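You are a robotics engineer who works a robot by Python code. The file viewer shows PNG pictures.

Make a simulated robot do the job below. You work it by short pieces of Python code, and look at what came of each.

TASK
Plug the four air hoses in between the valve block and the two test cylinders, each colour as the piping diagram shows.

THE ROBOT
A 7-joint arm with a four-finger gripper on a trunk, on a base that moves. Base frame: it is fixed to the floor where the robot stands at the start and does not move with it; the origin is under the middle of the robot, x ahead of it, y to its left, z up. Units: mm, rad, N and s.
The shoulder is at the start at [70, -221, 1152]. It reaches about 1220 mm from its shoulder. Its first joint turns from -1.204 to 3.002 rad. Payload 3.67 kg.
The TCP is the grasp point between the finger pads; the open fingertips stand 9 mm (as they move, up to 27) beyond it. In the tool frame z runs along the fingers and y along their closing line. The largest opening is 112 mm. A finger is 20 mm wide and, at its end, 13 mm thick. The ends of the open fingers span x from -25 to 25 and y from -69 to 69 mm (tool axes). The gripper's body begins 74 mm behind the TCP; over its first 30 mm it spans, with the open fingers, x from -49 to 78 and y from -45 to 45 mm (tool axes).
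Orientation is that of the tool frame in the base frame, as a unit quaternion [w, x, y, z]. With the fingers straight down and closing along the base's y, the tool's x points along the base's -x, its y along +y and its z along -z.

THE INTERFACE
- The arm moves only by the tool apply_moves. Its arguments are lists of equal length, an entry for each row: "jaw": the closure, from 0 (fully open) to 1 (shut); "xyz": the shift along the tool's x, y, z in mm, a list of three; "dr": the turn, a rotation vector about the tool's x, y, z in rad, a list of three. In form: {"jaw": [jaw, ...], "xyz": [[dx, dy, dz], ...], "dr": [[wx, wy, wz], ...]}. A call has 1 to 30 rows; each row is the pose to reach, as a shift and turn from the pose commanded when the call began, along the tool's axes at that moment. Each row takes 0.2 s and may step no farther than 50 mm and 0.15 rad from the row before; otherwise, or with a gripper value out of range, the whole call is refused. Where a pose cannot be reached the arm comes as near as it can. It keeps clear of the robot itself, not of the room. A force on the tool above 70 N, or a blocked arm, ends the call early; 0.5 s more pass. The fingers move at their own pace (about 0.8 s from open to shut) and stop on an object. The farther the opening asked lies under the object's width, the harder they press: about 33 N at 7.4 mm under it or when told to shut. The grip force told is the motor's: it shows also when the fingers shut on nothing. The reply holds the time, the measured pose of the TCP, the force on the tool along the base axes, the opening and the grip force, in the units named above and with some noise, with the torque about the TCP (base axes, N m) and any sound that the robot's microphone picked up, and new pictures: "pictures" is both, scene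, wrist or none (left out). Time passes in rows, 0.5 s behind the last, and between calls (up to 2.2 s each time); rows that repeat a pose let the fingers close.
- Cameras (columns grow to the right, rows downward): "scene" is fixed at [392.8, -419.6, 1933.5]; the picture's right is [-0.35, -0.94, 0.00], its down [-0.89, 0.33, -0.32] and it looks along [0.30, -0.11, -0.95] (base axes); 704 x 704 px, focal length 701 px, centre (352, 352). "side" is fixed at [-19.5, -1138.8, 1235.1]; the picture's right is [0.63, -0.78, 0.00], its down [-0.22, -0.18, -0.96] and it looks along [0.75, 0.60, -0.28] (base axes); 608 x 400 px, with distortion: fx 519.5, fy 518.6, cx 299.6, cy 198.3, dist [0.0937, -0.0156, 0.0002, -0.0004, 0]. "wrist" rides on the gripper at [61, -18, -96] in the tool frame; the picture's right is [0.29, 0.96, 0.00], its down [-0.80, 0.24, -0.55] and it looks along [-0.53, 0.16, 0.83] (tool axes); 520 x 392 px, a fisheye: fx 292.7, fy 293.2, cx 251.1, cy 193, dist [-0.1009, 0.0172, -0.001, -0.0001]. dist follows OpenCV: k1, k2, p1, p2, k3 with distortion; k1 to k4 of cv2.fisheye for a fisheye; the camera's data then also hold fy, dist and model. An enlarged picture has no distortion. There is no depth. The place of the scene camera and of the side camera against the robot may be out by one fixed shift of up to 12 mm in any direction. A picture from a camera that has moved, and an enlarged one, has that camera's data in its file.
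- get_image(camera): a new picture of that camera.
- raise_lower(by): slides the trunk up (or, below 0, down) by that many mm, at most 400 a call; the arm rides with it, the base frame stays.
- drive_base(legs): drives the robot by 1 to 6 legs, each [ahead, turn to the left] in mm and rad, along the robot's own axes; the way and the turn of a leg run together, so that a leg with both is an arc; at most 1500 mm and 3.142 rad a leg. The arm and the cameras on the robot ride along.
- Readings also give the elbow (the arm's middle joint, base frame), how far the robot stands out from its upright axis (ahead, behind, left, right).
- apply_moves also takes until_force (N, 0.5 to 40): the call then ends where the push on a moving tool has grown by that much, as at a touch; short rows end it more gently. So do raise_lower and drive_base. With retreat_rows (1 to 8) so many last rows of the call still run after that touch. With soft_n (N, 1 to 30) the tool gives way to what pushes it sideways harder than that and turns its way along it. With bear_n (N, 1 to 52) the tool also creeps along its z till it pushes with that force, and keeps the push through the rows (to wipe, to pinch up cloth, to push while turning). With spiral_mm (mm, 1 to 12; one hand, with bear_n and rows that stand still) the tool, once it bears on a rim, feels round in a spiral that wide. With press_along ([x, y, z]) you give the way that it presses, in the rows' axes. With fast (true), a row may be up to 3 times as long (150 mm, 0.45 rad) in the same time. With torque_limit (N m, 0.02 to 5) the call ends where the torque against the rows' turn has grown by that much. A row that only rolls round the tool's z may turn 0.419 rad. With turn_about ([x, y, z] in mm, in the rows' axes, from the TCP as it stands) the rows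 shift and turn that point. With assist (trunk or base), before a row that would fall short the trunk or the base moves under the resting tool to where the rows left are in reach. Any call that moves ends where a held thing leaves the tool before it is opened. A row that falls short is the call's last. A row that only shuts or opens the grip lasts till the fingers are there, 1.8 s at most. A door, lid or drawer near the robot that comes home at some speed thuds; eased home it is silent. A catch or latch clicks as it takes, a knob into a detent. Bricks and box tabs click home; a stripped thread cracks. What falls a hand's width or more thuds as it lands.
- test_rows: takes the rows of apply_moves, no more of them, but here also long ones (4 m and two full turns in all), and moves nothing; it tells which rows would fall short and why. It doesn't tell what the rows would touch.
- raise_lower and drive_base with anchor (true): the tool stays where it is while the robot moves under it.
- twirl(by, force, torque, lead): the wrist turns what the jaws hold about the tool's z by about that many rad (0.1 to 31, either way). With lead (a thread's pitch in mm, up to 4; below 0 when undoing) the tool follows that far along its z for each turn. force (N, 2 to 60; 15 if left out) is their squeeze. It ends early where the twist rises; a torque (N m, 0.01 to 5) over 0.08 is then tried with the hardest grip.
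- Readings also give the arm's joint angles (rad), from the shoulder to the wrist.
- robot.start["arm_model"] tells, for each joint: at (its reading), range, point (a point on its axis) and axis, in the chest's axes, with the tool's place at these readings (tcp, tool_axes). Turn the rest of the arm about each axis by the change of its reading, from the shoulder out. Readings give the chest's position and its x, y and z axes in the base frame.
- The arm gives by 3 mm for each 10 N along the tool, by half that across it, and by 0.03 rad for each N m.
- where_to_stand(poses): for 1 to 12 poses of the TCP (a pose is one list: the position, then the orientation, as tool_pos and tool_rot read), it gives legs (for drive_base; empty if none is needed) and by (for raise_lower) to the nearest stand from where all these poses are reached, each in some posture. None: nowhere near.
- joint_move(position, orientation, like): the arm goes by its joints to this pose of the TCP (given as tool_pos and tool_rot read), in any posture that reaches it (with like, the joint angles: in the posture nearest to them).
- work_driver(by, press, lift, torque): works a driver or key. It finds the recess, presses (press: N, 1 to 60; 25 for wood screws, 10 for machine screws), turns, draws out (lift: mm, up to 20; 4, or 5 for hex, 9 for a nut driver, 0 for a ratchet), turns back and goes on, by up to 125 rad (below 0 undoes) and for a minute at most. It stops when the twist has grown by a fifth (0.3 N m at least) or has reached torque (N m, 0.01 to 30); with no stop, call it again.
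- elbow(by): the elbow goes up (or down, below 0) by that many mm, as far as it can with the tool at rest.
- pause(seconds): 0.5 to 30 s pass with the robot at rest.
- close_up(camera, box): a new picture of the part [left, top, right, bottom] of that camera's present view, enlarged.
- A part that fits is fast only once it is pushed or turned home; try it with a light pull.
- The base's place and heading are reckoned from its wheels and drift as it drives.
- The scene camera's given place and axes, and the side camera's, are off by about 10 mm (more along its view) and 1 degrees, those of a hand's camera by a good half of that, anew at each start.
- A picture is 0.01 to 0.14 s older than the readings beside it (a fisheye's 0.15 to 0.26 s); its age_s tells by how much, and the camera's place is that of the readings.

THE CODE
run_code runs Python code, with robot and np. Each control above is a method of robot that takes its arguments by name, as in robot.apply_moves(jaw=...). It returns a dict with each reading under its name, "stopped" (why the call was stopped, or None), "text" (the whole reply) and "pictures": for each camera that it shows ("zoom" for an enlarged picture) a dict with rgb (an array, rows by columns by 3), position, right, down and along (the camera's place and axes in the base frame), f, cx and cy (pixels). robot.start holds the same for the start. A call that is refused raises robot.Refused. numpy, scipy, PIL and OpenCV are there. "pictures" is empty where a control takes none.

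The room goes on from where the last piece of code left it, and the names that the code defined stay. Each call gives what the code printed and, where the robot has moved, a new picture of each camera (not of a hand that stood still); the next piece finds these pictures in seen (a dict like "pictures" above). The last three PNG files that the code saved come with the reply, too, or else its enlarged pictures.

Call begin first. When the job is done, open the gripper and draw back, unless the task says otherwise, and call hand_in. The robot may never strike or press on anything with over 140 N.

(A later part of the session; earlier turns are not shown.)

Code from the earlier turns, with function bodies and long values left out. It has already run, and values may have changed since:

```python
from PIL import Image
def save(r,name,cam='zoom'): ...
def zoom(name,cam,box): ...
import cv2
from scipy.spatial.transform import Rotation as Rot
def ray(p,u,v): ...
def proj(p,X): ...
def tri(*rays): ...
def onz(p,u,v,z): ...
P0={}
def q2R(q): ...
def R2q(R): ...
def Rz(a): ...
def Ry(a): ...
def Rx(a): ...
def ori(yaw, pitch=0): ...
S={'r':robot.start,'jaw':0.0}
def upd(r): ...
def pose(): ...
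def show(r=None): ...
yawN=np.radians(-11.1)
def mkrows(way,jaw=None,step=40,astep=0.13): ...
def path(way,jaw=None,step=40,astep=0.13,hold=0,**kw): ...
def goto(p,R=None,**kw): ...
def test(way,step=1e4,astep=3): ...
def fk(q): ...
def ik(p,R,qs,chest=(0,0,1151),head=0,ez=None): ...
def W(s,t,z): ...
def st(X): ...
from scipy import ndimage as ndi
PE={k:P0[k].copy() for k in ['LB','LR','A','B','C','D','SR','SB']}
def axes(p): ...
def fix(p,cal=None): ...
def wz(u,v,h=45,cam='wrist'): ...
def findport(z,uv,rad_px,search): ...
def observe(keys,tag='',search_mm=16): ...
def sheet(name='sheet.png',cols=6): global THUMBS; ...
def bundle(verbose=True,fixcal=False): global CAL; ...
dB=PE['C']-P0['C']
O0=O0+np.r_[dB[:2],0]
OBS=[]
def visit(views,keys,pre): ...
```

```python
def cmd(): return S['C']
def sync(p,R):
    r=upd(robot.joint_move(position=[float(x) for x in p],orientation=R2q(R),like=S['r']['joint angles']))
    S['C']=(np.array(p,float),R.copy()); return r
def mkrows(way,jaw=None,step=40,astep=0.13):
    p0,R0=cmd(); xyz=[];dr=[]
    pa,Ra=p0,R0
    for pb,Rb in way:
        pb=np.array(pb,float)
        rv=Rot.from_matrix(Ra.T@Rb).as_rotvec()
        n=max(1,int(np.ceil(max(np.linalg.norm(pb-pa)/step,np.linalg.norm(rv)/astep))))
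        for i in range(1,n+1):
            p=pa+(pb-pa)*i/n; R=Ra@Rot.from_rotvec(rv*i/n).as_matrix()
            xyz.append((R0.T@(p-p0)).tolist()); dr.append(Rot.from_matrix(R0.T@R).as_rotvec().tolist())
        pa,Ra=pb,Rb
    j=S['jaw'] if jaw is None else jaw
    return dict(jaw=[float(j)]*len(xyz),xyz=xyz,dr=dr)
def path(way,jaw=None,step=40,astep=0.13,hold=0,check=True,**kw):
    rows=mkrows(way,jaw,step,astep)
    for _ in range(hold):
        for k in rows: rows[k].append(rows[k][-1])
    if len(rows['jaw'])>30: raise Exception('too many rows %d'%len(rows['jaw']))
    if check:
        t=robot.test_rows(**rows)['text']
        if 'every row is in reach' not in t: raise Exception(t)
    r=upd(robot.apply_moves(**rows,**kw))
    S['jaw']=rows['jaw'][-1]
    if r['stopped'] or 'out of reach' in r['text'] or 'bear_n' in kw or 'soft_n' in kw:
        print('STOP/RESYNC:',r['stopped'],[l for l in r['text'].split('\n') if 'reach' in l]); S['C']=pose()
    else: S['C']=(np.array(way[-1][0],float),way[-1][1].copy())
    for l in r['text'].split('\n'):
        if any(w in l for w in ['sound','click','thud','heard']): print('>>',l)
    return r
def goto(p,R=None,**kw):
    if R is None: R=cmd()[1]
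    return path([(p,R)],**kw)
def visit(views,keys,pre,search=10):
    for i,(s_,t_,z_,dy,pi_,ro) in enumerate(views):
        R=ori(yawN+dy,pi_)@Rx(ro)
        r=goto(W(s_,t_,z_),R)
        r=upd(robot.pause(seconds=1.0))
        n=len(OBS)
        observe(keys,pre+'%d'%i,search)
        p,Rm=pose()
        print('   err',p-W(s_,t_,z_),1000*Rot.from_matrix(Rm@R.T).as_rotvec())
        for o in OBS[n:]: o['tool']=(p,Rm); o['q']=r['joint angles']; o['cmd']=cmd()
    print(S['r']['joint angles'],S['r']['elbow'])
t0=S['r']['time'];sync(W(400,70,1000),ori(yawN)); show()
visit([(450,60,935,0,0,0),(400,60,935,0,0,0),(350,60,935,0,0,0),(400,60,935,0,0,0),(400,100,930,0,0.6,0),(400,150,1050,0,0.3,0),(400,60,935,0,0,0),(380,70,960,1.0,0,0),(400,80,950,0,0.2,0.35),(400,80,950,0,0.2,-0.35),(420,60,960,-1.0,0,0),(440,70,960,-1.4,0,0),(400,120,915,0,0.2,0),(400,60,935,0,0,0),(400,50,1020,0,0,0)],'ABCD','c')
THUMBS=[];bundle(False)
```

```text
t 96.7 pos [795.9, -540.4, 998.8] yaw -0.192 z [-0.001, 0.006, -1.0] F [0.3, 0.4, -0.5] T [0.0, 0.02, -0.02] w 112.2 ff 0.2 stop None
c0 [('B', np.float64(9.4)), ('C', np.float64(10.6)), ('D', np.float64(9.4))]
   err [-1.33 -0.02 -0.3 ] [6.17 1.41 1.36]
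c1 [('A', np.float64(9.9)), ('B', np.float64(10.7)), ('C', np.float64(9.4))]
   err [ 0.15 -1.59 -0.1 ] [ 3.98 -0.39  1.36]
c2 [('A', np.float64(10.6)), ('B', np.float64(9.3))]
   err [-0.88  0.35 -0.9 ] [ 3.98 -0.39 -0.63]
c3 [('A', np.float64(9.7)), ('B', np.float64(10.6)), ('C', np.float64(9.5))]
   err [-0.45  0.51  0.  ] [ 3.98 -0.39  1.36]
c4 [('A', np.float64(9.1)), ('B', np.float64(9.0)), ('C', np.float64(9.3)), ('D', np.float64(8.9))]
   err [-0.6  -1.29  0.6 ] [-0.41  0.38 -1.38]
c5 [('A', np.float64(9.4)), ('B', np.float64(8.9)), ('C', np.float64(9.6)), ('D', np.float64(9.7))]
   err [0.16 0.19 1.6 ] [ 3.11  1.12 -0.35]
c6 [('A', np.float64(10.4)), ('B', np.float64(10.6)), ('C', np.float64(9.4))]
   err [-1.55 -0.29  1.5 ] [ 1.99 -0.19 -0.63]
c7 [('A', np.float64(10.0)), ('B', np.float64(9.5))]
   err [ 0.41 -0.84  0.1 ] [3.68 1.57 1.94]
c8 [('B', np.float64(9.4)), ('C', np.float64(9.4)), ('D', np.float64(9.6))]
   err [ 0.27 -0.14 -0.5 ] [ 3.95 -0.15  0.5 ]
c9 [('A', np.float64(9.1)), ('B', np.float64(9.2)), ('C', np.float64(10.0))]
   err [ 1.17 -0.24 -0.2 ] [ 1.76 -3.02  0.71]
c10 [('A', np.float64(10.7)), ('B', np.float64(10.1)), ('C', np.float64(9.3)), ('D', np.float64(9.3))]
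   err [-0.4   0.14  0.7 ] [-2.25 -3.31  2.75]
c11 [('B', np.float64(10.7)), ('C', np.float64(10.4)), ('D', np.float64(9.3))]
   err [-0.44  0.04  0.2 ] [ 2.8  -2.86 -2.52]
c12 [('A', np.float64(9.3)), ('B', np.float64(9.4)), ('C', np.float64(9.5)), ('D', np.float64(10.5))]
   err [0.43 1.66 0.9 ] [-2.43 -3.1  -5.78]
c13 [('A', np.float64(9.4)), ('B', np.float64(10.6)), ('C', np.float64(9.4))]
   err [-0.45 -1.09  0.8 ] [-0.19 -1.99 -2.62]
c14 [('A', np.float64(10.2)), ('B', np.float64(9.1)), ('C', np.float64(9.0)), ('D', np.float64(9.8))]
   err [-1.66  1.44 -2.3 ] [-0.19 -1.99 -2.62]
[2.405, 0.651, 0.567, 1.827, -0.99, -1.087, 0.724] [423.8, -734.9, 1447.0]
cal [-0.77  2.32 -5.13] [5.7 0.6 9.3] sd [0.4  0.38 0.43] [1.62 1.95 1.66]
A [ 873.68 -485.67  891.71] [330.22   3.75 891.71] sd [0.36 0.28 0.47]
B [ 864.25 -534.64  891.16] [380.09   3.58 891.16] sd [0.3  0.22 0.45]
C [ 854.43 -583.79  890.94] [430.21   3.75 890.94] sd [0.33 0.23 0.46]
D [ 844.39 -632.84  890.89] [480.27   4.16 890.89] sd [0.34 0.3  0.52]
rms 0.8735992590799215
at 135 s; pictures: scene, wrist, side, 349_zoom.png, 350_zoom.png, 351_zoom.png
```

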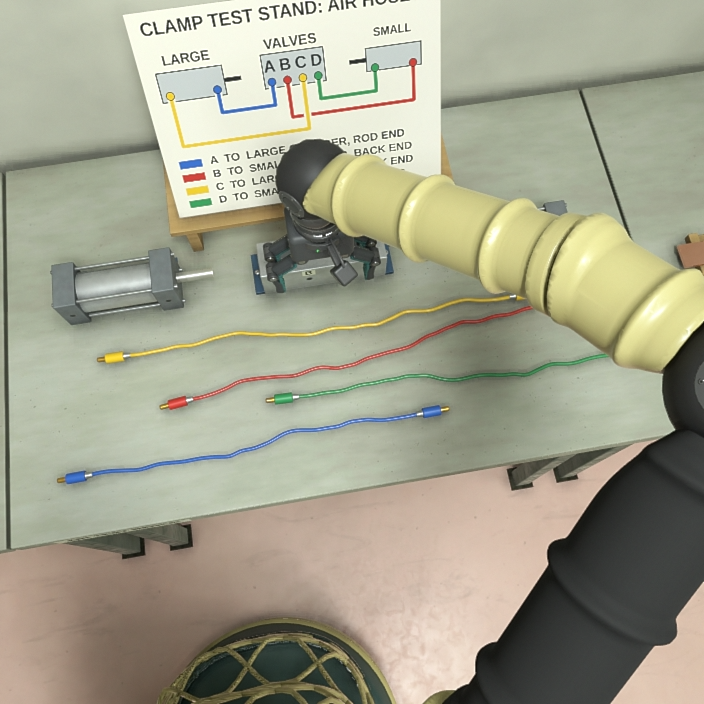

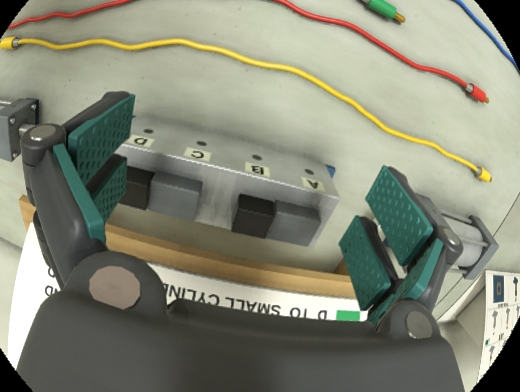

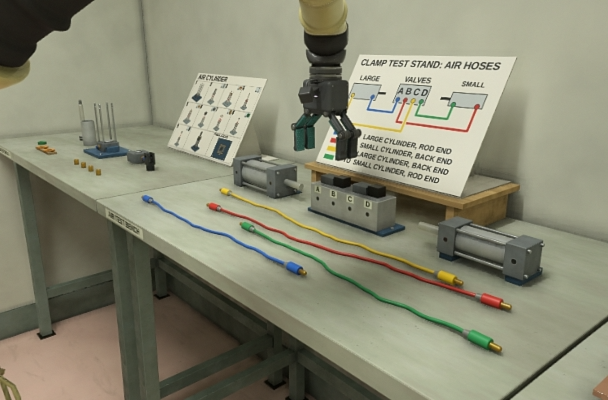

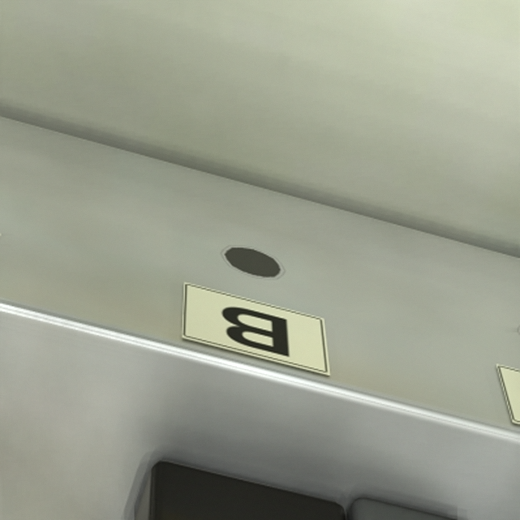

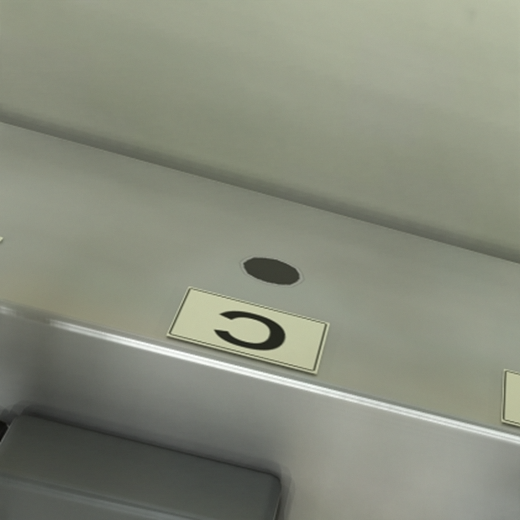

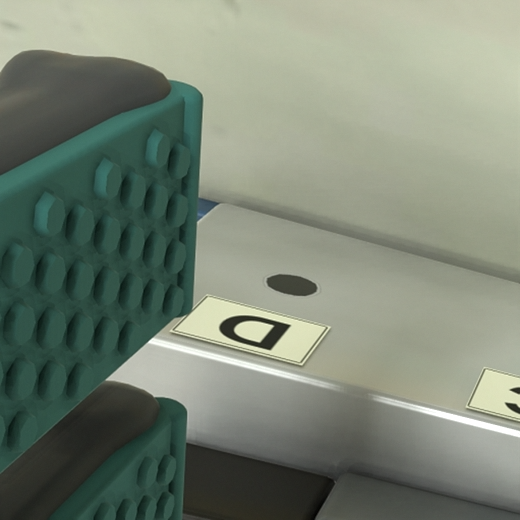

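```python
ob=[o for o in OBS if 'tool' in o]
CT=np.mean([o['tool'][1].T@(o['cam']['position']-o['tool'][0]) for o in ob],0)
CR=Rot.from_matrix([o['tool'][1].T@axes(o['cam']) for o in ob]).mean().as_matrix()
print(CT,np.round(CR.T,4))
def camfrom(z,T):
    q={a:c for a,c in z.items() if a!='rgb'}; q['position']=T[0]+T[1]@CT; q['right'],q['down'],q['along']=(T[1]@CR).T; return q
def blend(z,Ts,ws):
    cs=[camfrom(z,T) if T is not None else z for T in Ts]
    q={a:c for a,c in z.items() if a!='rgb'}; q['position']=np.average([c['position'] for c in cs],0,ws)
    q['right'],q['down'],q['along']=Rot.from_matrix([axes(c) for c in cs]).mean(ws).as_matrix().T; return q
ALL=OBS
for o in ALL: o.setdefault('raw',o['cam'])
for nm,ws in [('cmd',[1,0,0]),('tool',[0,1,0]),('cam',[0,0,1]),('avg',[1,1,1]),('avg2',[2,1,1])]:
    OBS=[dict(o,cam=blend(o['raw'],[o['cmd'],o['tool'],None],ws)) for o in ALL if 'cmd' in o]
    print('=====',nm);bundle(nm=='cmd')
for o in OBS:
    if o['k']=='B' and o['tag'] in('c1','c3','c6','c13'):
        c=o['raw'];print(o['tag'],(o['uv']-[c['cx'],c['cy']])/c['f']*o['dist'])
```

```text
[ 60.44 -18.34 -96.77] [[ 0.29  0.96 -0.  ]
 [-0.8   0.24 -0.55]
 [-0.53  0.16  0.83]]
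===== cmd
cal [ 0.63 -1.06 -4.76] [-7.7  1.6 -1.9] sd [0.42 0.42 0.5 ] [1.73 2.04 2.49]
A [ 873.87 -483.59  890.28] [328.14   3.97 890.28] sd [0.49 0.39 0.56]
B [ 864.83 -532.91  889.96] [378.28   3.34 889.96] sd [0.41 0.32 0.51]
C [ 856.12 -582.43  889.24] [428.55   2.36 889.24] sd [0.42 0.33 0.54]
D [ 846.98 -632.38  889.15] [479.33   1.71 889.15] sd [0.44 0.42 0.58]
rms 0.8546305375426465
c0 B [ 0.41 -0.72]; c0 C [ 0.4  -0.66]; c0 D [ 0.42 -0.32]; c1 A [-0.7  -0.03]; c1 B [-0.58 -0.04]; c1 C [-0.24  0.16]; c2 A [-0.07 -1.11]; c2 B [ 0.09 -0.98]; c3 A [ 1.26 -0.28]; c3 B [ 1.15 -0.33]; c3 C [ 1.08 -0.17]; c4 A [-0.13  0.01]; c4 B [ 0.07 -0.16]; c4 C [ 0.24 -0.57]; c4 D [ 0.08 -0.53]; c5 A [0.28 0.33]; c5 B [-0.08  0.06]; c5 C [-0.34 -0.06]; c5 D [-0.98 -0.11]; c6 A [ 0.66 -0.59]; c6 B [ 0.04 -0.81]; c6 C [-0.32 -0.68]; c7 A [-0.92  0.74]; c7 B [-1.23  0.72]; c8 B [-0.28  0.59]; c8 C [-0.03  0.45]; c8 D [-0.2   0.45]; c9 A [-0.4   0.41]; c9 B [-0.22  0.47]; c9 C [0.02 0.6 ]; c10 A [-0.07  0.02]; c10 B [-0.54  0.16]; c10 C [-0.57  0.36]; c10 D [-0.74  0.54]; c11 B [0.54 0.17]; c11 C [0.36 0.36]; c11 D [0.31 0.03]; c12 A [-0.    0.02]; c12 B [0.37 0.11]; c12 C [0.55 0.02]; c12 D [0.3  0.19]; c13 A [-1.52  0.57]; c13 B [-1.7   0.44]; c13 C [-1.73  0.53]; c14 A [ 0.64 -0.56]; c14 B [ 1.1  -0.38]; c14 C [ 1.09 -0.16]; c14 D [0.74 0.  ]; 
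===== tool
cal [ 1.18  0.47 -2.65] [ 0.3 -8.1  6.8] sd [0.4  0.41 0.55] [1.75 1.93 2.2 ]
A [ 873.01 -486.25  891.27] [330.92   4.3  891.27] sd [0.47 0.4  0.59]
B [ 863.6  -534.64  890.87] [380.21   4.22 890.87] sd [0.44 0.29 0.54]
C [ 854.02 -583.26  890.61] [429.78   4.26 890.61] sd [0.48 0.29 0.55]
D [ 844.04 -632.08  890.48] [479.6    4.65 890.48] sd [0.49 0.41 0.6 ]
rms 0.8063968843007542
===== cam
cal [-1.27  3.75 -5.53] [9.  6.9 6.4] sd [0.37 0.39 0.51] [1.65 1.85 2.25]
A [ 872.8  -485.21  893.57] [329.94   4.71 893.57] sd [0.42 0.38 0.56]
B [ 863.5  -533.94  893.12] [379.55   4.45 893.12] sd [0.36 0.3  0.51]
C [ 853.89 -582.75  892.95] [429.3    4.48 892.95] sd [0.39 0.31 0.51]
D [ 844.18 -631.47  892.88] [478.97   4.63 892.88] sd [0.41 0.38 0.54]
rms 0.6315343468947775
===== avg
cal [ 0.19  1.04 -4.33] [ 0.2 -0.2  4.4] sd [0.39 0.39 0.51] [1.64 1.87 2.16]
A [ 873.29 -485.1   891.77] [329.73   4.25 891.77] sd [0.43 0.37 0.53]
B [ 863.99 -533.94  891.39] [379.45   3.97 891.39] sd [0.39 0.29 0.5 ]
C [ 854.63 -582.93  891.03] [429.33   3.73 891.03] sd [0.41 0.3  0.51]
D [ 844.98 -632.04  890.9 ] [479.38   3.74 890.9 ] sd [0.43 0.38 0.55]
rms 0.5000645410498653
===== avg2
cal [ 0.31  0.51 -4.44] [-1.8  0.1  3. ] sd [0.39 0.4  0.5 ] [1.63 1.89 2.22]
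A [ 873.46 -484.73  891.4 ] [329.34   4.15 891.4 ] sd [0.44 0.37 0.54]
B [ 864.22 -533.7   891.03] [379.18   3.79 891.03] sd [0.39 0.29 0.5 ]
C [ 854.99 -582.84  890.59] [429.17   3.38 890.59] sd [0.41 0.3  0.52]
D [ 845.46 -632.13  890.47] [479.38   3.25 890.47] sd [0.43 0.39 0.55]
rms 0.5486296080993771
c1 [ 4.16 24.26]
c3 [ 2.42 24.49]
c6 [ 3.57 25.19]
c13 [ 5.29 23.77]
at 135 s; pictures: none, as the robot has not moved
```

```python
def best(z,usecmd=True):
    return blend(z,[cmd(),pose(),None],[1 if usecmd else 0,1,1.3])
OBS=[dict(o,cam=blend(o['raw'],[o.get('cmd',o['tool']),o['tool'],None],[1 if 'cmd' in o else 0,1,1.3])) for o in ALL]
bundle(False)
dB=np.mean([PE[k]-P0[k] for k in 'ABCD'],0)
for k in ['LB','LR','SR','SB']: PE[k]=P0[k]+dB
O0=O0+np.r_[(np.mean([PE[k] for k in 'ABCD'],0)-W(400,0,0))[:2],0]
def visit(views,keys,pre,search=10):
    for i,(s_,t_,z_,dy,pi_,ro) in enumerate(views):
        R=ori(yawN+dy,pi_)@Rx(ro)
        r=goto(W(s_,t_,z_),R)
        r=upd(robot.pause(seconds=1.0))
        n=len(OBS)
        observe(keys,pre+'%d'%i,search)
        for o in OBS[n:]: o['tool']=pose(); o['cmd']=cmd(); o['raw']=o['cam']; o['cam']=best(o['raw'])
    print(S['r']['joint angles'],S['r']['elbow'])
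goto(W(170,110,1000),ori(yawN))
visit([(150,70,940,0,0,0),(150,110,925,0,0.6,0),(170,70,960,-0.9,0,0),(110,80,960,0.7,0,0),(0,70,940,0,0,0),(0,110,925,0,0.6,0),(20,70,960,-0.9,0,0),(-40,80,960,0.7,0,0)],['LB','LR'],'L')
sheet();bundle(False)
```

```text
cal [ 0.35  1.34 -5.08] [ 1.6 -2.3  4.5] sd [0.32 0.29 0.38] [1.2  1.54 1.54]
A [ 873.82 -485.02  891.17] [329.56   3.74 891.17] sd [0.36 0.27 0.43]
B [ 864.55 -534.1   890.75] [379.5    3.39 890.75] sd [0.3  0.21 0.4 ]
C [ 855.09 -583.41  890.47] [429.72   3.18 890.47] sd [0.31 0.22 0.4 ]
D [ 845.33 -632.79  890.39] [480.05   3.25 890.39] sd [0.32 0.28 0.44]
rms 0.6070348215170801
L0 [('LR', np.float64(9.2))]
L1 [('LR', np.float64(8.9))]
L2 [('LR', np.float64(9.4))]
L3 [('LB', np.float64(9.1)), ('LR', np.float64(9.2))]
L4 [('LB', np.float64(9.0))]
L5 [('LB', np.float64(8.9))]
L6 [('LB', np.float64(9.2)), ('LR', np.float64(9.1))]
L7 []
[2.023, 0.108, 1.061, 1.595, -1.086, -1.154, 0.59] [635.7, -492.6, 1362.8]
cal [ 0.33  1.31 -4.99] [ 1.8 -2.   4.2] sd [0.31 0.28 0.36] [1.16 1.48 1.38]
LB [ 935.19 -165.84  892.1 ] [ -0.18   1.58 892.1 ] sd [0.44 0.28 0.5 ]
LR [ 906.71 -313.11  891.09] [149.82   1.17 891.09] sd [0.41 0.27 0.54]
A [ 873.78 -484.99  891.07] [324.83   0.4  891.07] sd [0.35 0.25 0.43]
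B [ 864.52 -534.07  890.66] [374.77   0.04 890.66] sd [0.29 0.19 0.39]
C [ 855.07 -583.37  890.39] [424.97  -0.18 890.39] sd [0.31 0.2  0.39]
D [ 845.33 -632.75  890.31] [475.3   -0.13 890.31] sd [0.31 0.27 0.43]
rms 0.5890287764456834
at 161 s; pictures: scene, wrist, side, sheet.png
```

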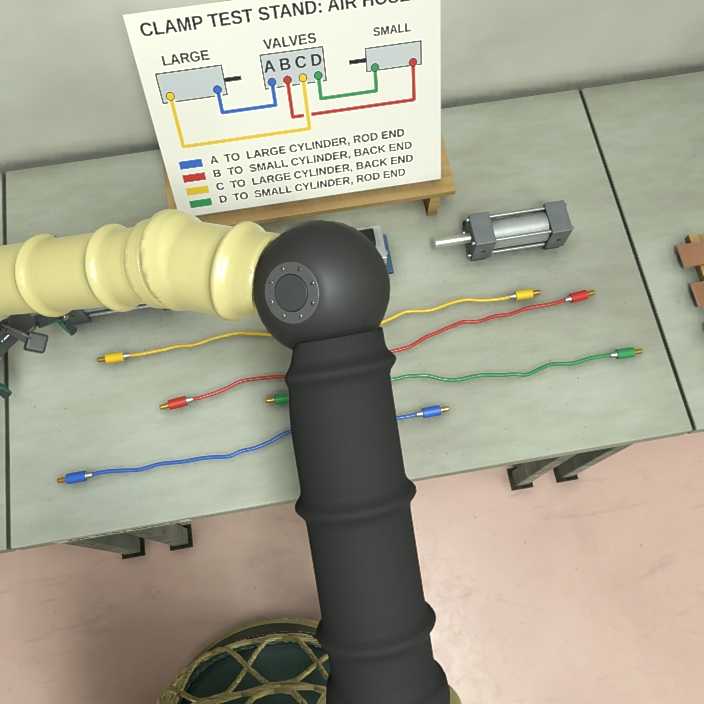

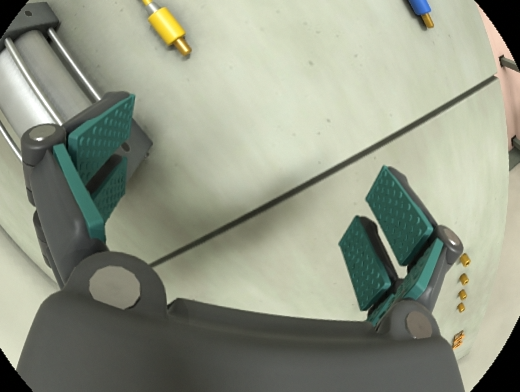

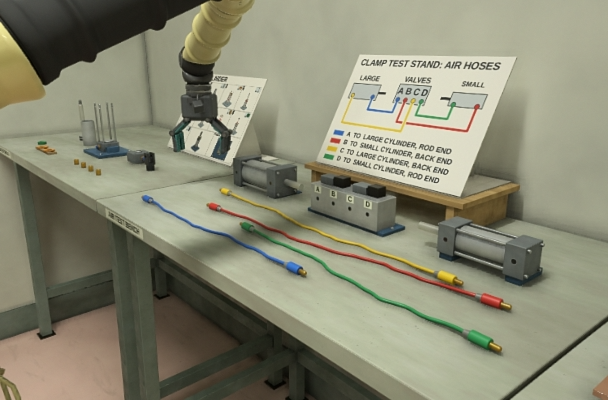

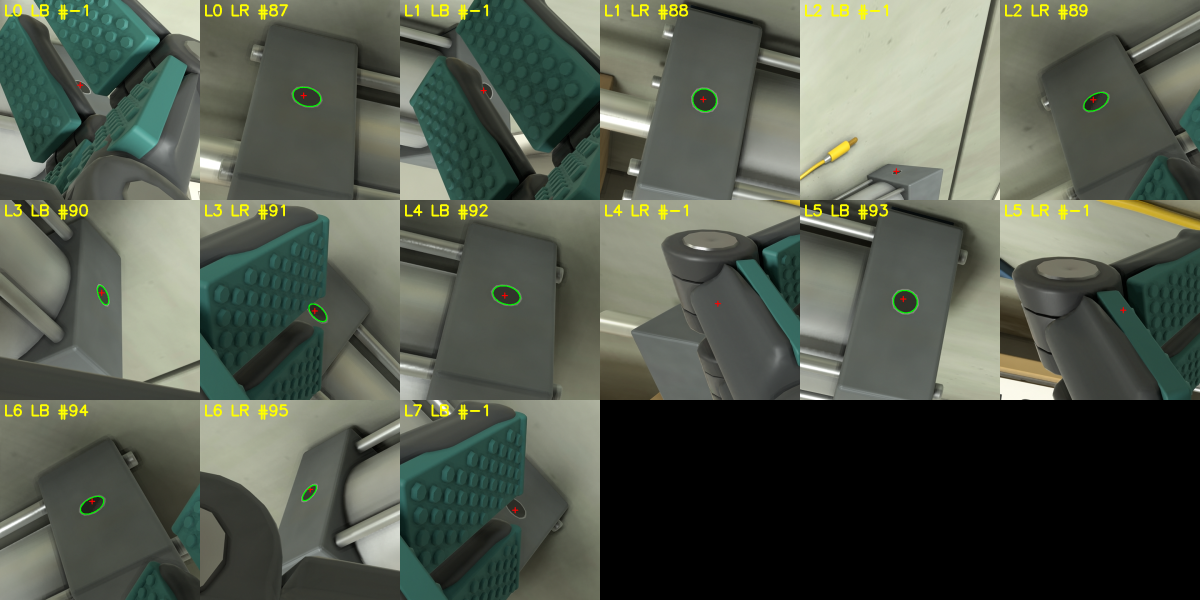

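```python
goto(W(0,120,1010),ori(yawN))
goto(W(660,120,1010),ori(yawN))
visit([(660,70,940,0,0,0),(660,110,925,0,0.6,0),(680,70,960,-0.9,0,0),(650,70,960,0.7,0,0),(783,70,940,0,0,0),(783,110,925,0,0.6,0),(800,70,960,-0.9,0,0),(770,70,960,0.7,0,0)],['SR','SB'],'S')
sheet();bundle(False)
```

```text
S0 [('SR', np.float64(8.8))]
S1 [('SR', np.float64(8.9))]
S2 [('SR', np.float64(8.9)), ('SB', np.float64(9.1))]
S3 [('SR', np.float64(9.1))]
S4 [('SB', np.float64(9.1))]
S5 [('SB', np.float64(9.0))]
S6 [('SR', np.float64(10.4)), ('SB', np.float64(8.9))]
S7 [('SR', np.float64(9.0)), ('SB', np.float64(9.4))]
[2.33, 1.234, 0.651, 1.574, -1.337, -1.388, -0.466] [246.8, -893.4, 1263.7]
cal [ 0.25  1.31 -4.88] [ 1.8 -1.9  4. ] sd [0.3  0.27 0.33] [1.12 1.4  1.23]
LB [ 935.16 -165.87  892.09] [ -0.13   1.6  892.09] sd [0.44 0.27 0.5 ]
LR [ 906.71 -313.13  891.06] [149.84   1.17 891.06] sd [0.41 0.26 0.52]
A [ 873.75 -485.04  891.06] [324.89   0.42 891.06] sd [0.35 0.23 0.42]
B [ 864.49 -534.1   890.66] [374.81   0.06 890.66] sd [0.29 0.17 0.38]
C [ 855.03 -583.39  890.42] [424.99  -0.15 890.42] sd [0.3  0.19 0.39]
D [ 845.31 -632.73  890.33] [475.29  -0.11 890.33] sd [0.31 0.26 0.42]
SR [ 810.1  -814.08  891.21] [660.02  -0.47 891.21] sd [0.38 0.24 0.48]
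SB [ 786.13 -936.97  890.45] [785.23  -0.61 890.45] sd [0.41 0.27 0.54]
rms 0.5733989961175633
at 194 s; pictures: scene, wrist, side, sheet.png
```

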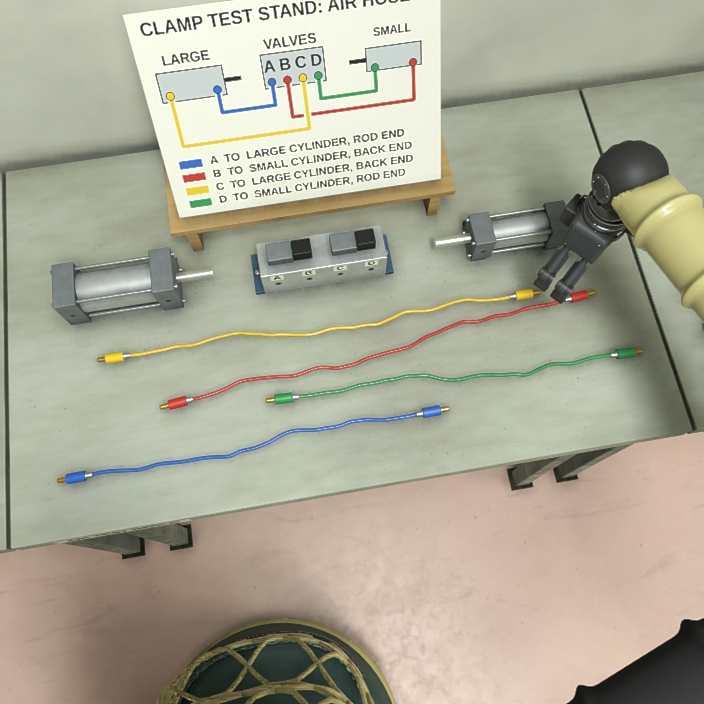

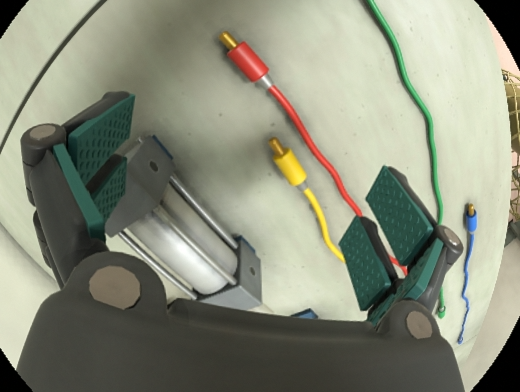

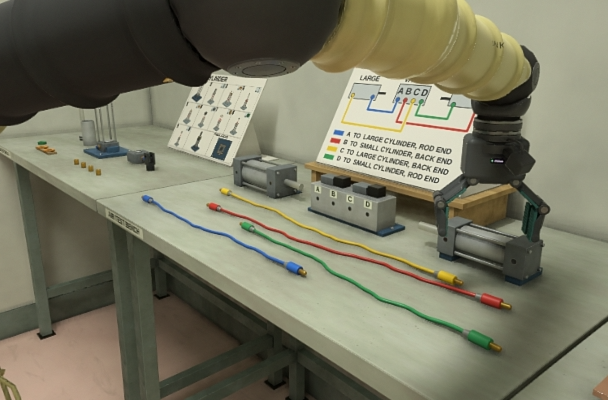

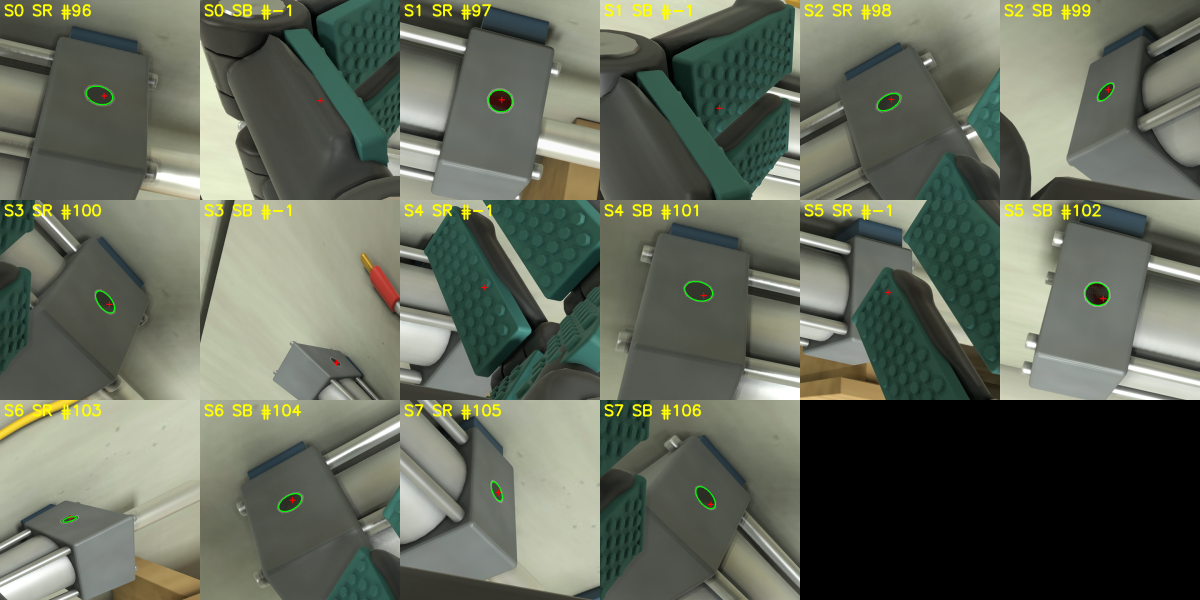

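```python
Xs=np.array([PE[k] for k in PE]); c=Xs.mean(0); d=np.linalg.svd(Xs[:,:2]-c[:2])[2][0]; d*=np.sign(-d[1])
yawN=np.arctan2(d[0],-d[1]); print(np.degrees(yawN))
n0=np.array([np.cos(yawN),np.sin(yawN),0]); s0=np.array([np.sin(yawN),-np.cos(yawN),0])
SP=dict(LB=0,LR=150,A=325,B=375,C=425,D=475,SR=660,SB=785)
O0=np.mean([PE[k]-SP[k]*s0 for k in PE],0); ZP=O0[2]; O0[2]=0
for k in PE: print(k,st(PE[k]))
print(st(P0['ytipR']+dB),st(P0['ytipL']+dB))
goto(W(720,110,980),ori(yawN))
goto(W(700,75,940),ori(yawN-np.pi/2)); upd(robot.pause(seconds=1)); show()
V={}
def snap(name,X=None,h=45,uv=None,usecmd=True,savef=True):
    if uv is None:
        pw=robot.get_image(camera='wrist')['pictures']['wrist']
        uv=proj(fix(best(pw,usecmd)),X)[0]
    z=wz(uv[0],uv[1],h); c=fix(best(z,usecmd)); c['rgb']=z['rgb']; c['raw']={a:b for a,b in z.items() if a!='rgb'}; V[name]=c
    if savef: Image.fromarray(z['rgb']).save(name+'.png')
    return c
snap('p1',W(718,72,859),50)
goto(W(718,72,930),ori(yawN-np.pi/2,-0.45)); upd(robot.pause(seconds=1)); show()
snap('p2',W(718,72,859),50)
goto(W(718,100,930),ori(yawN,0)); upd(robot.pause(seconds=1)); show()
snap('p3',W(718,72,859),50)
```

```text
-10.930761343894167
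LB [ -0.13   0.18 892.09]
LR [149.85   0.19 891.06]
A [324.9   -0.04 891.06]
B [374.82  -0.25 890.66]
C [425.    -0.31 890.42]
D [475.3   -0.13 890.33]
SR [660.03   0.06 891.21]
SB [785.24   0.29 890.45]
[743.13  73.49 861.86] [ 23.35  67.08 859.04]
t 199.6 pos [729.7, -838.0, 939.8] yaw -1.758 z [-0.004, 0.005, -1.0] F [-0.4, 0.4, -0.6] T [0.01, -0.01, 0.0] w 112.2 ff 0.0 stop None
t 202.5 pos [728.1, -855.9, 929.5] yaw -1.764 z [0.079, 0.431, -0.899] F [0.0, 0.1, 0.8] T [-0.01, 0.01, 0.02] w 112.2 ff 0.1 stop None
t 206.6 pos [702.4, -849.9, 931.5] yaw -0.194 z [0.002, 0.002, -1.0] F [0.7, 0.2, -0.7] T [-0.02, -0.02, 0.01] w 112.2 ff 0.3 stop None
at 207 s; pictures: scene, wrist, side, p1.png, p2.png, p3.png
```

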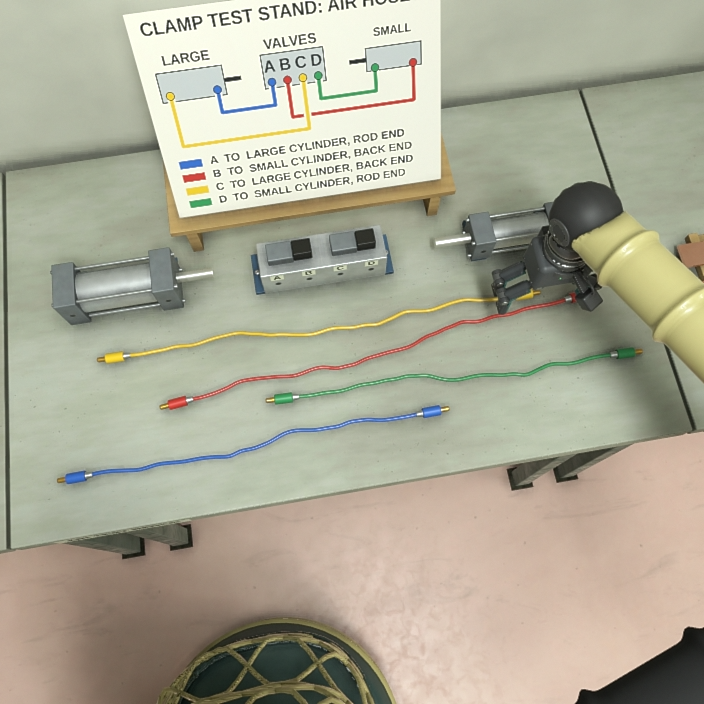

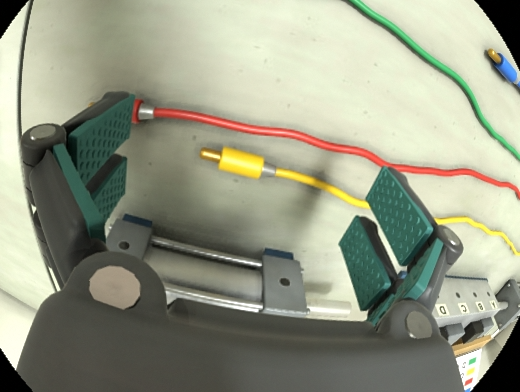

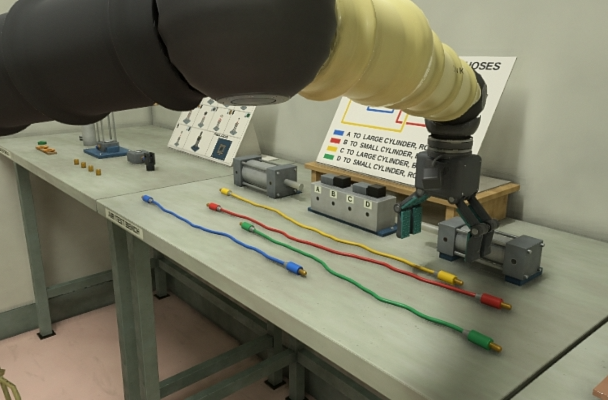

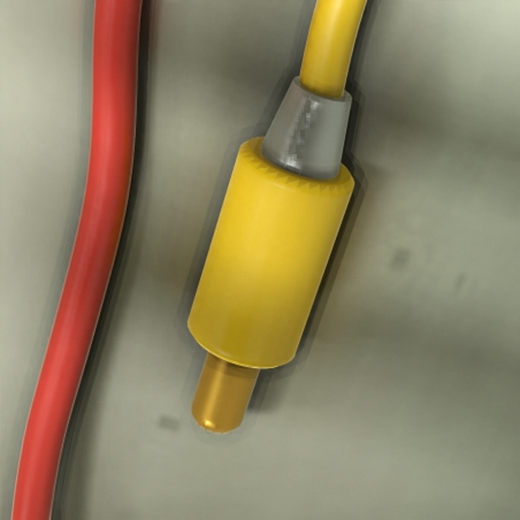

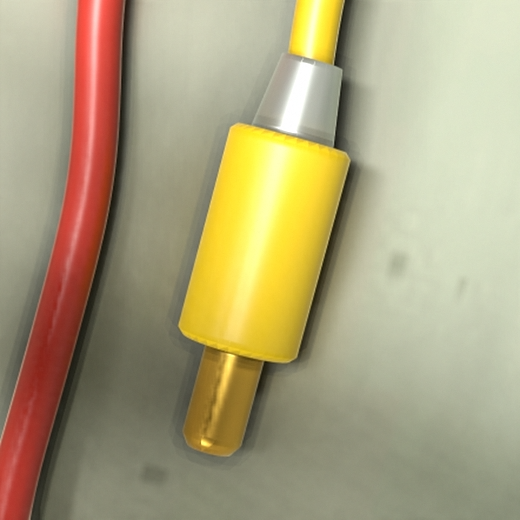

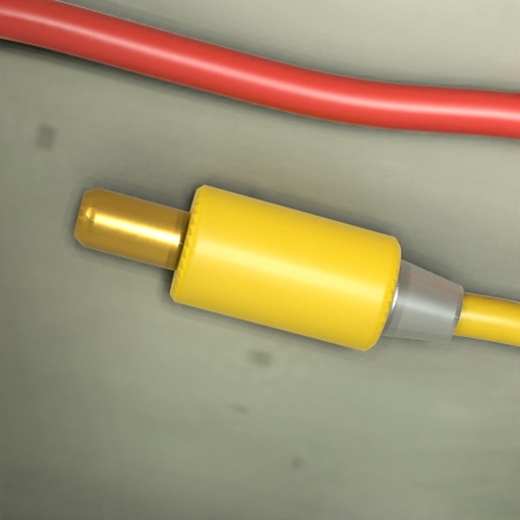

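```python
def T(*a):
    X,e=tri(*[ray(V[n],u,v) for n,u,v in a]); return X,e
for nm,a in dict(spot1=[('p1',400,260),('p2',397,266),('p3',259,357)],spot2=[('p1',169,423),('p2',153,474),('p3',45,136)],spot3=[('p1',460,281),('p2',463,287),('p3',238,409)],
  tip=[('p2',211,452),('p3',79,216)],front=[('p2',237,349),('p3',184,243)],back=[('p2',292,140),('p3',386,296)],ferr=[('p2',313,61),('p3',457,313)]).items():
    X,e=T(*a);print(nm,st(X),e)
for n,a,b in [('p2',(179,328),(298,358)),('p2',(229,130),(350,159)),('p2',(185,430),(245,442))]:
    print(np.linalg.norm(onz(V[n],*a,859)-onz(V[n],*b,859)))
```

```text
spot1 [714.45  52.97 850.38] [0.33, 0.29, 0.08]
spot2 [750.54  78.33 850.3 ] [0.36, 0.36, 0.1]
spot3 [715.07  43.35 850.42] [0.16, 0.26, 0.15]
tip [743.71  72.52 859.02] [0.06, 0.06]
front [729.58  72.6  859.14] [0.05, 0.05]
back [701.51  72.49 859.22] [0.12, 0.12]
ferr [691.14  72.32 858.46] [0.07, 0.07]
16.088768905154453
16.06128142816199
8.073898930294279
at 207 s; pictures: none, as the robot has not moved
```

```python
goto(W(600,130,960),ori(yawN))
goto(W(560,290,930),ori(yawN))
JM=[]
for j in [0.5,0.6,0.7,0.75,0.8,0.85]:
    r=goto(cmd()[0],jaw=j,hold=2); JM.append((j,r['gripper_width'])); 
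print(JM)
p,R=cmd()
z=robot.close_up(camera='wrist',box=[100,20,420,340])['pictures']['zoom'];Image.fromarray(z['rgb']).save('f1.png')
sd=robot.get_image(camera='side')['pictures']['side']
u,v=proj(sd,p-dB+[0,0,20])[0];print(u,v)
zoom('f2','side',[int(u-70),int(v-60),int(u+70),int(v+60)])
```

```text
[(0.5, 55.8), (0.6, 44.8), (0.7, 34.1), (0.75, 27.8), (0.8, 22.0), (0.85, 17.0)]
278.1898597379048 229.22159859214787
at 216 s; pictures: scene, wrist, side, f1.png, f2.png
```

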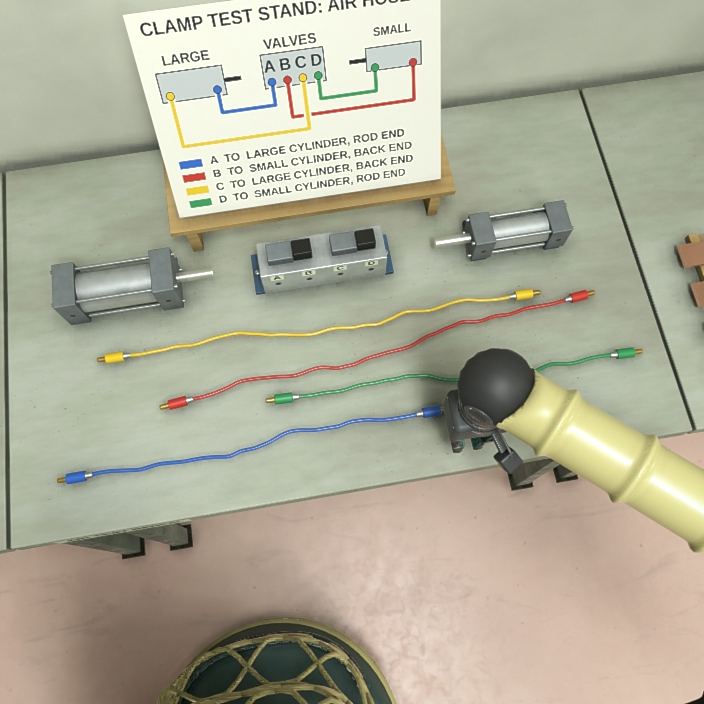

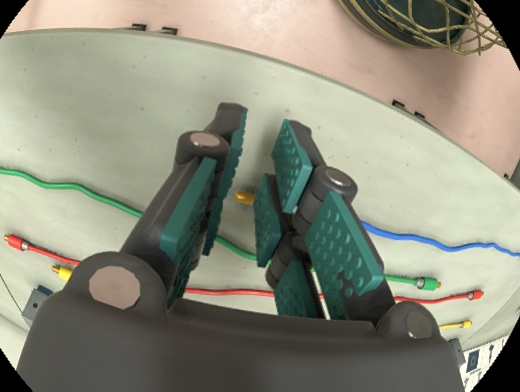

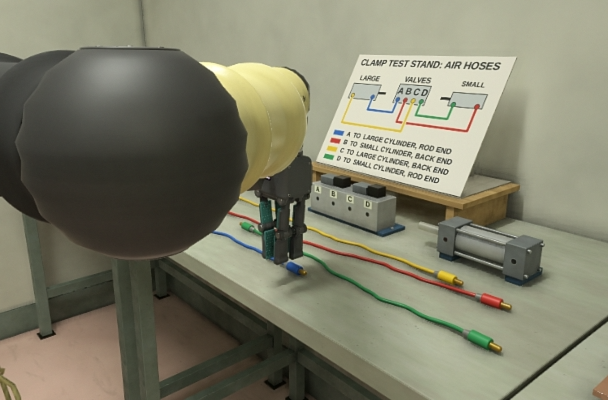

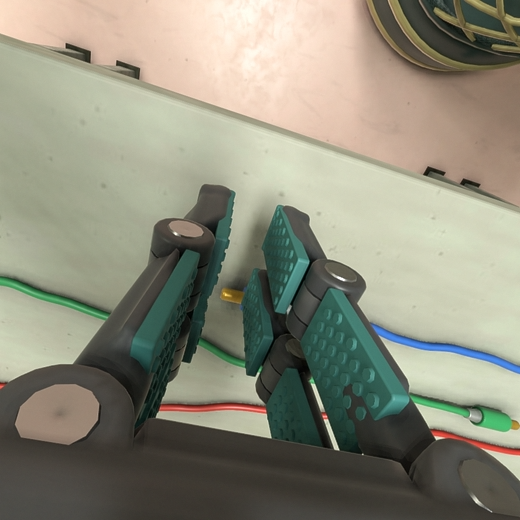

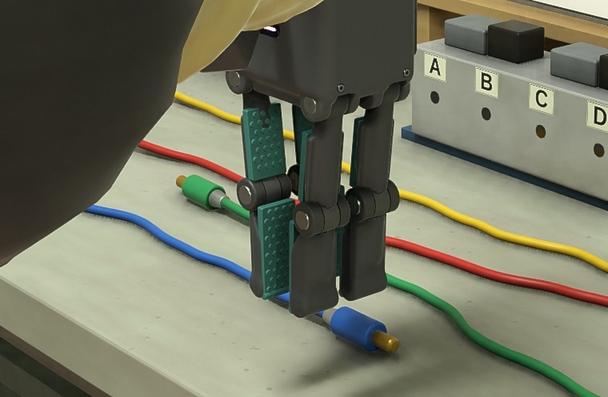

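```python
c=fix(camfrom(z,(np.zeros(3),np.eye(3))))
for nm,uv in dict(near_tip_a=(279,206),near_tip_b=(262,243),far_tip_a=(254,268),far_tip_b=(243,301),near_top_a=(301,258),near_top_b=(276,312),far_top_b=(247,374)).items():
    o,d=ray(c,*uv); print(nm,o+d*(8.5-o[1])/d[1])
goto(W(600,270,890),ori(yawN)); upd(robot.pause(seconds=0.6)); show()
r=goto(W(600,270,872),step=1,until_force=2.5); print(r['text'])
r=upd(robot.pause(seconds=0.6)); show()
goto(W(600,270,940)); show()
```

```text
near_tip_a [25.64  8.5  21.2 ]
near_tip_b [ 6.46  8.5  27.17]
far_tip_a [-5.    8.5  24.78]
far_tip_b [-21.83   8.5   22.29]
near_top_a [ 28.14   8.5  -25.75]
near_top_b [  9.34   8.5  -25.28]
far_top_b [-19.07   8.5  -24.3 ]
t 217.4 pos [555.7, -702.4, 889.7] yaw -0.192 z [-0.0, -0.002, -1.0] F [0.9, 0.5, -0.2] T [0.02, 0.0, 0.02] w 17.0 ff 0.0 stop None
STOP/RESYNC: stopped in row 16: the force on the tool changed by as much as was asked; the commanded pose now lies on the row's line, as far along as the tool got []
time: 221.1
tool_pos: [556.8, -704.4, 878.1]
tool_rot: [0.0, 0.097, 0.995, -0.001]
contact_force: [-0.1, -0.7, 1.5]
ft_torque: [0.01, -0.03, 0.06]
gripper_width: 17.0
finger_force: 0.0
joint angles: [2.381, 1.552, 0.628, 2.241, -1.644, -1.459, 0.712]
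elbow: [127.3, -908.2, 1159.2]
joints allow a turn about the tool's z of: [2.269, -3.665]
trunk travel left (down, up): [-601.0, 239.0]
robot x, y, heading: [137.9, -157.6, -0.169]
stands out: [563.0, 280.0, 300.0, 825.0]
chest position: [136.6, -157.1, 1152.7]
chest axes: [[0.9858, -0.1681, 0.0], [0.1681, 0.9858, 0.0007], [-0.0001, -0.0007, 1.0]]
stopped in row 16: the force on the tool changed by as much as was asked; the commanded pose now lies on the row's line, as far along as the tool got
t 221.7 pos [556.8, -704.8, 878.1] yaw -0.192 z [-0.0, -0.002, -1.0] F [0.0, 0.2, 0.9] T [0.04, -0.03, 0.0] w 17.0 ff 0.2 stop None
t 222.5 pos [555.6, -703.5, 938.9] yaw -0.194 z [0.002, -0.002, -1.0] F [0.4, -0.2, -0.6] T [0.04, 0.02, 0.04] w 17.0 ff 0.0 stop None
at 222 s; pictures: scene, wrist, side
```

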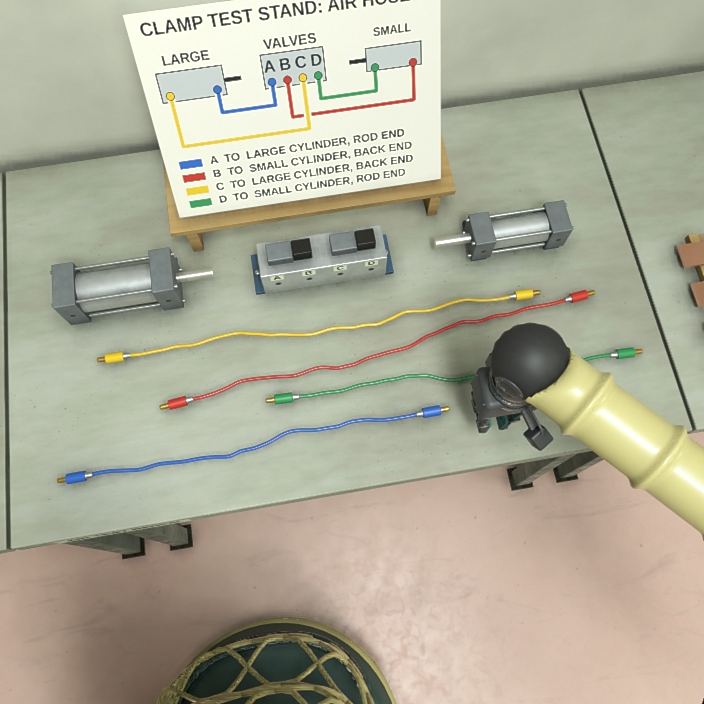

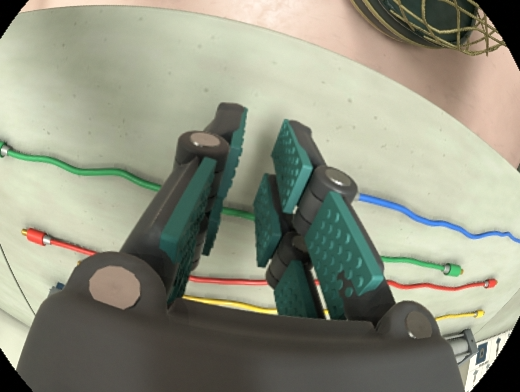

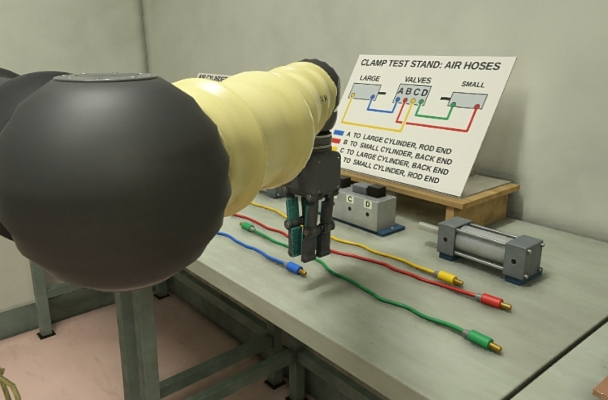

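```python
from scipy.optimize import minimize
ZT=850.4; ZA=ZT+8.1
ang=np.linspace(0,2*np.pi,28,endpoint=False)
def rings(F,d,prof):
    a=np.cross(d,[0,0,1.]);a/=np.linalg.norm(a);b=np.cross(d,a)
    return np.vstack([F+x*d+r*(np.outer(np.cos(ang),a)+np.outer(np.sin(ang),b)) for x,r in prof])
BAR=[(0,7.1),(-0.9,8),(-27.1,8),(-28,7.1)];STEM=[(0,4),(12.4,4),(14,2.6)];FER=[(-28,5.6),(-38,3.8)]
def hull(c,F,d,prof): return cv2.convexHull(proj(c,rings(F,d,prof)).astype(np.float32))[:,0]
def dirv(h,e=0): return np.array([np.cos(h)*np.cos(e),np.sin(h)*np.cos(e),np.sin(e)])
def rend(c,F,d):
    im=np.zeros(c['rgb'].shape[:2],np.uint8)
    for pr in (BAR,STEM): cv2.fillConvexPoly(im,np.round((hull(c,F,d,pr)-.5)*16).astype(np.int32),255,cv2.LINE_8,4)
    fer=np.zeros_like(im); cv2.fillConvexPoly(fer,np.round((hull(c,F,d,FER)-.5)*16).astype(np.int32),255,cv2.LINE_8,4)
    if (c['position']-(F-28*d))@d<0: im[fer>0]=0
    return im
HUE=dict(yellow=[(15,33)],red=[(0,8),(172,180)],green=[(55,80)],blue=[(100,120)])
def cmask(rgb,col):
    hsv=cv2.cvtColor(cv2.GaussianBlur(rgb,(0,0),1),cv2.COLOR_RGB2HSV);H,Sa,Va=hsv[...,0],hsv[...,1],hsv[...,2]
    m=np.zeros(H.shape,bool)
    for a,b in HUE[col]+[(12,28)]: m|=(H>=a)&(H<=b)&(Sa>95)&(Va>45)
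    return ndi.binary_fill_holes(ndi.binary_closing(m,iterations=3))
def overlay(c,F,d,name=None):
    im=c['rgb'].copy()
    for pr in (BAR,STEM,FER): cv2.polylines(im,[np.round((hull(c,F,d,pr)-.5)*16).astype(np.int32)],True,(255,0,255),1,cv2.LINE_AA,4)
    if name: Image.fromarray(im).save(name)
    return im
def fitplug(cs,col,F,h,freez=False):
    ms=[]
    for c in cs:
        m=cmask(c['rgb'],col); sc=c['f']/((F-c['position'])@c['along'])
        k=cv2.getStructuringElement(cv2.MORPH_ELLIPSE,(int(10*sc)|1,)*2)
        core=cv2.morphologyEx(m.astype(np.uint8),cv2.MORPH_OPEN,k)
        lab,n=ndi.label(core)
        if n==0: raise Exception('no barrel')
        cen=np.array(ndi.center_of_mass(core,lab,range(1,n+1)))[:,::-1]
        i=np.argmin(np.linalg.norm(cen-proj(c,F-14*dirv(h))[0],axis=1))
        c['cen']=cen[i]; ms.append(cv2.GaussianBlur(m.astype(np.float32),(0,0),2)*2-1)
    Cn=np.mean([onz(c,*c['cen'],ZA) for c in cs],0)
    def cost(x):
        d=dirv(x[2]/30);F=np.array([x[0],x[1],ZA+(x[3] if freez else 0)])+14*d
        return -sum((m*(rend(c,F,d)>0)).sum()/c['f']**2 for c,m in zip(cs,ms))*1e3
    hs=[h+a for a in np.arange(-0.8,0.81,0.1)]
    h=min(hs,key=lambda a:cost([Cn[0],Cn[1],a*30,0]))
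    x=np.array([Cn[0],Cn[1],h*30]+([0] if freez else []))
    for st_ in (1.5,0.5):
        s=minimize(cost,x,method='Nelder-Mead',options=dict(initial_simplex=np.vstack([x,x+st_*np.eye(len(x))]),xatol=0.03,fatol=1e-3,maxfev=300));x=s.x
    h=x[2]/30; F=np.array([x[0],x[1],ZA+(x[3] if freez else 0)])+14*dirv(h)
    return F,h
for n in ['p1','p2','p3']:
    F,h=fitplug([V[n]],'yellow',W(732,72,ZA),yawN-np.pi/2+0.2); print(n,st(F),np.degrees(h-yawN))
F,h=fitplug([V[n] for n in ['p1','p2','p3']],'yellow',W(732,72,ZA),yawN-np.pi/2+0.2,True); print(st(F),np.degrees(h-yawN))
Image.fromarray(np.hstack([overlay(V[n],F,dirv(h)) for n in ['p1','p2','p3']])).save('o.png')
goto(W(500,200,1000),ori(yawN),jaw=0.3)
goto(W(150,130,1000),ori(yawN+0.8)); sync(W(100,100,980),ori(yawN+1.2))
goto(W(70,70,930),ori(yawN+np.pi/2)); upd(robot.pause(seconds=1)); show(); print(S['r']['joint angles'],S['r']['elbow'])
c=snap('q1',W(50,67,ZA),50,savef=False)
F,h=fitplug([c],'yellow',W(37,67,ZA),yawN+np.pi/2); print(st(F),np.degrees(h-yawN)); overlay(c,F,dirv(h),'q1.png');
```

```text
p1 [729.63  72.05 858.5 ] -90.9611438626923
p2 [729.43  72.59 858.5 ] -90.9422315573313
p3 [729.65  72.43 858.5 ] -90.5763124628754
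[729.53  72.45 858.6 ] -91.01208376635786
t 230.2 pos [852.8, -218.5, 932.2] yaw 1.378 z [-0.002, -0.001, -1.0] F [-0.4, -0.3, 0.8] T [0.03, -0.03, -0.01] w 78.0 ff 0.1 stop None
[1.962, 0.319, 1.075, 1.733, -1.236, -1.171, -0.297] [612.2, -600.5, 1330.1]
[ 37.51  66.94 858.5 ] 89.26491405819579
at 230 s; pictures: scene, wrist, side, o.png, q1.png
```

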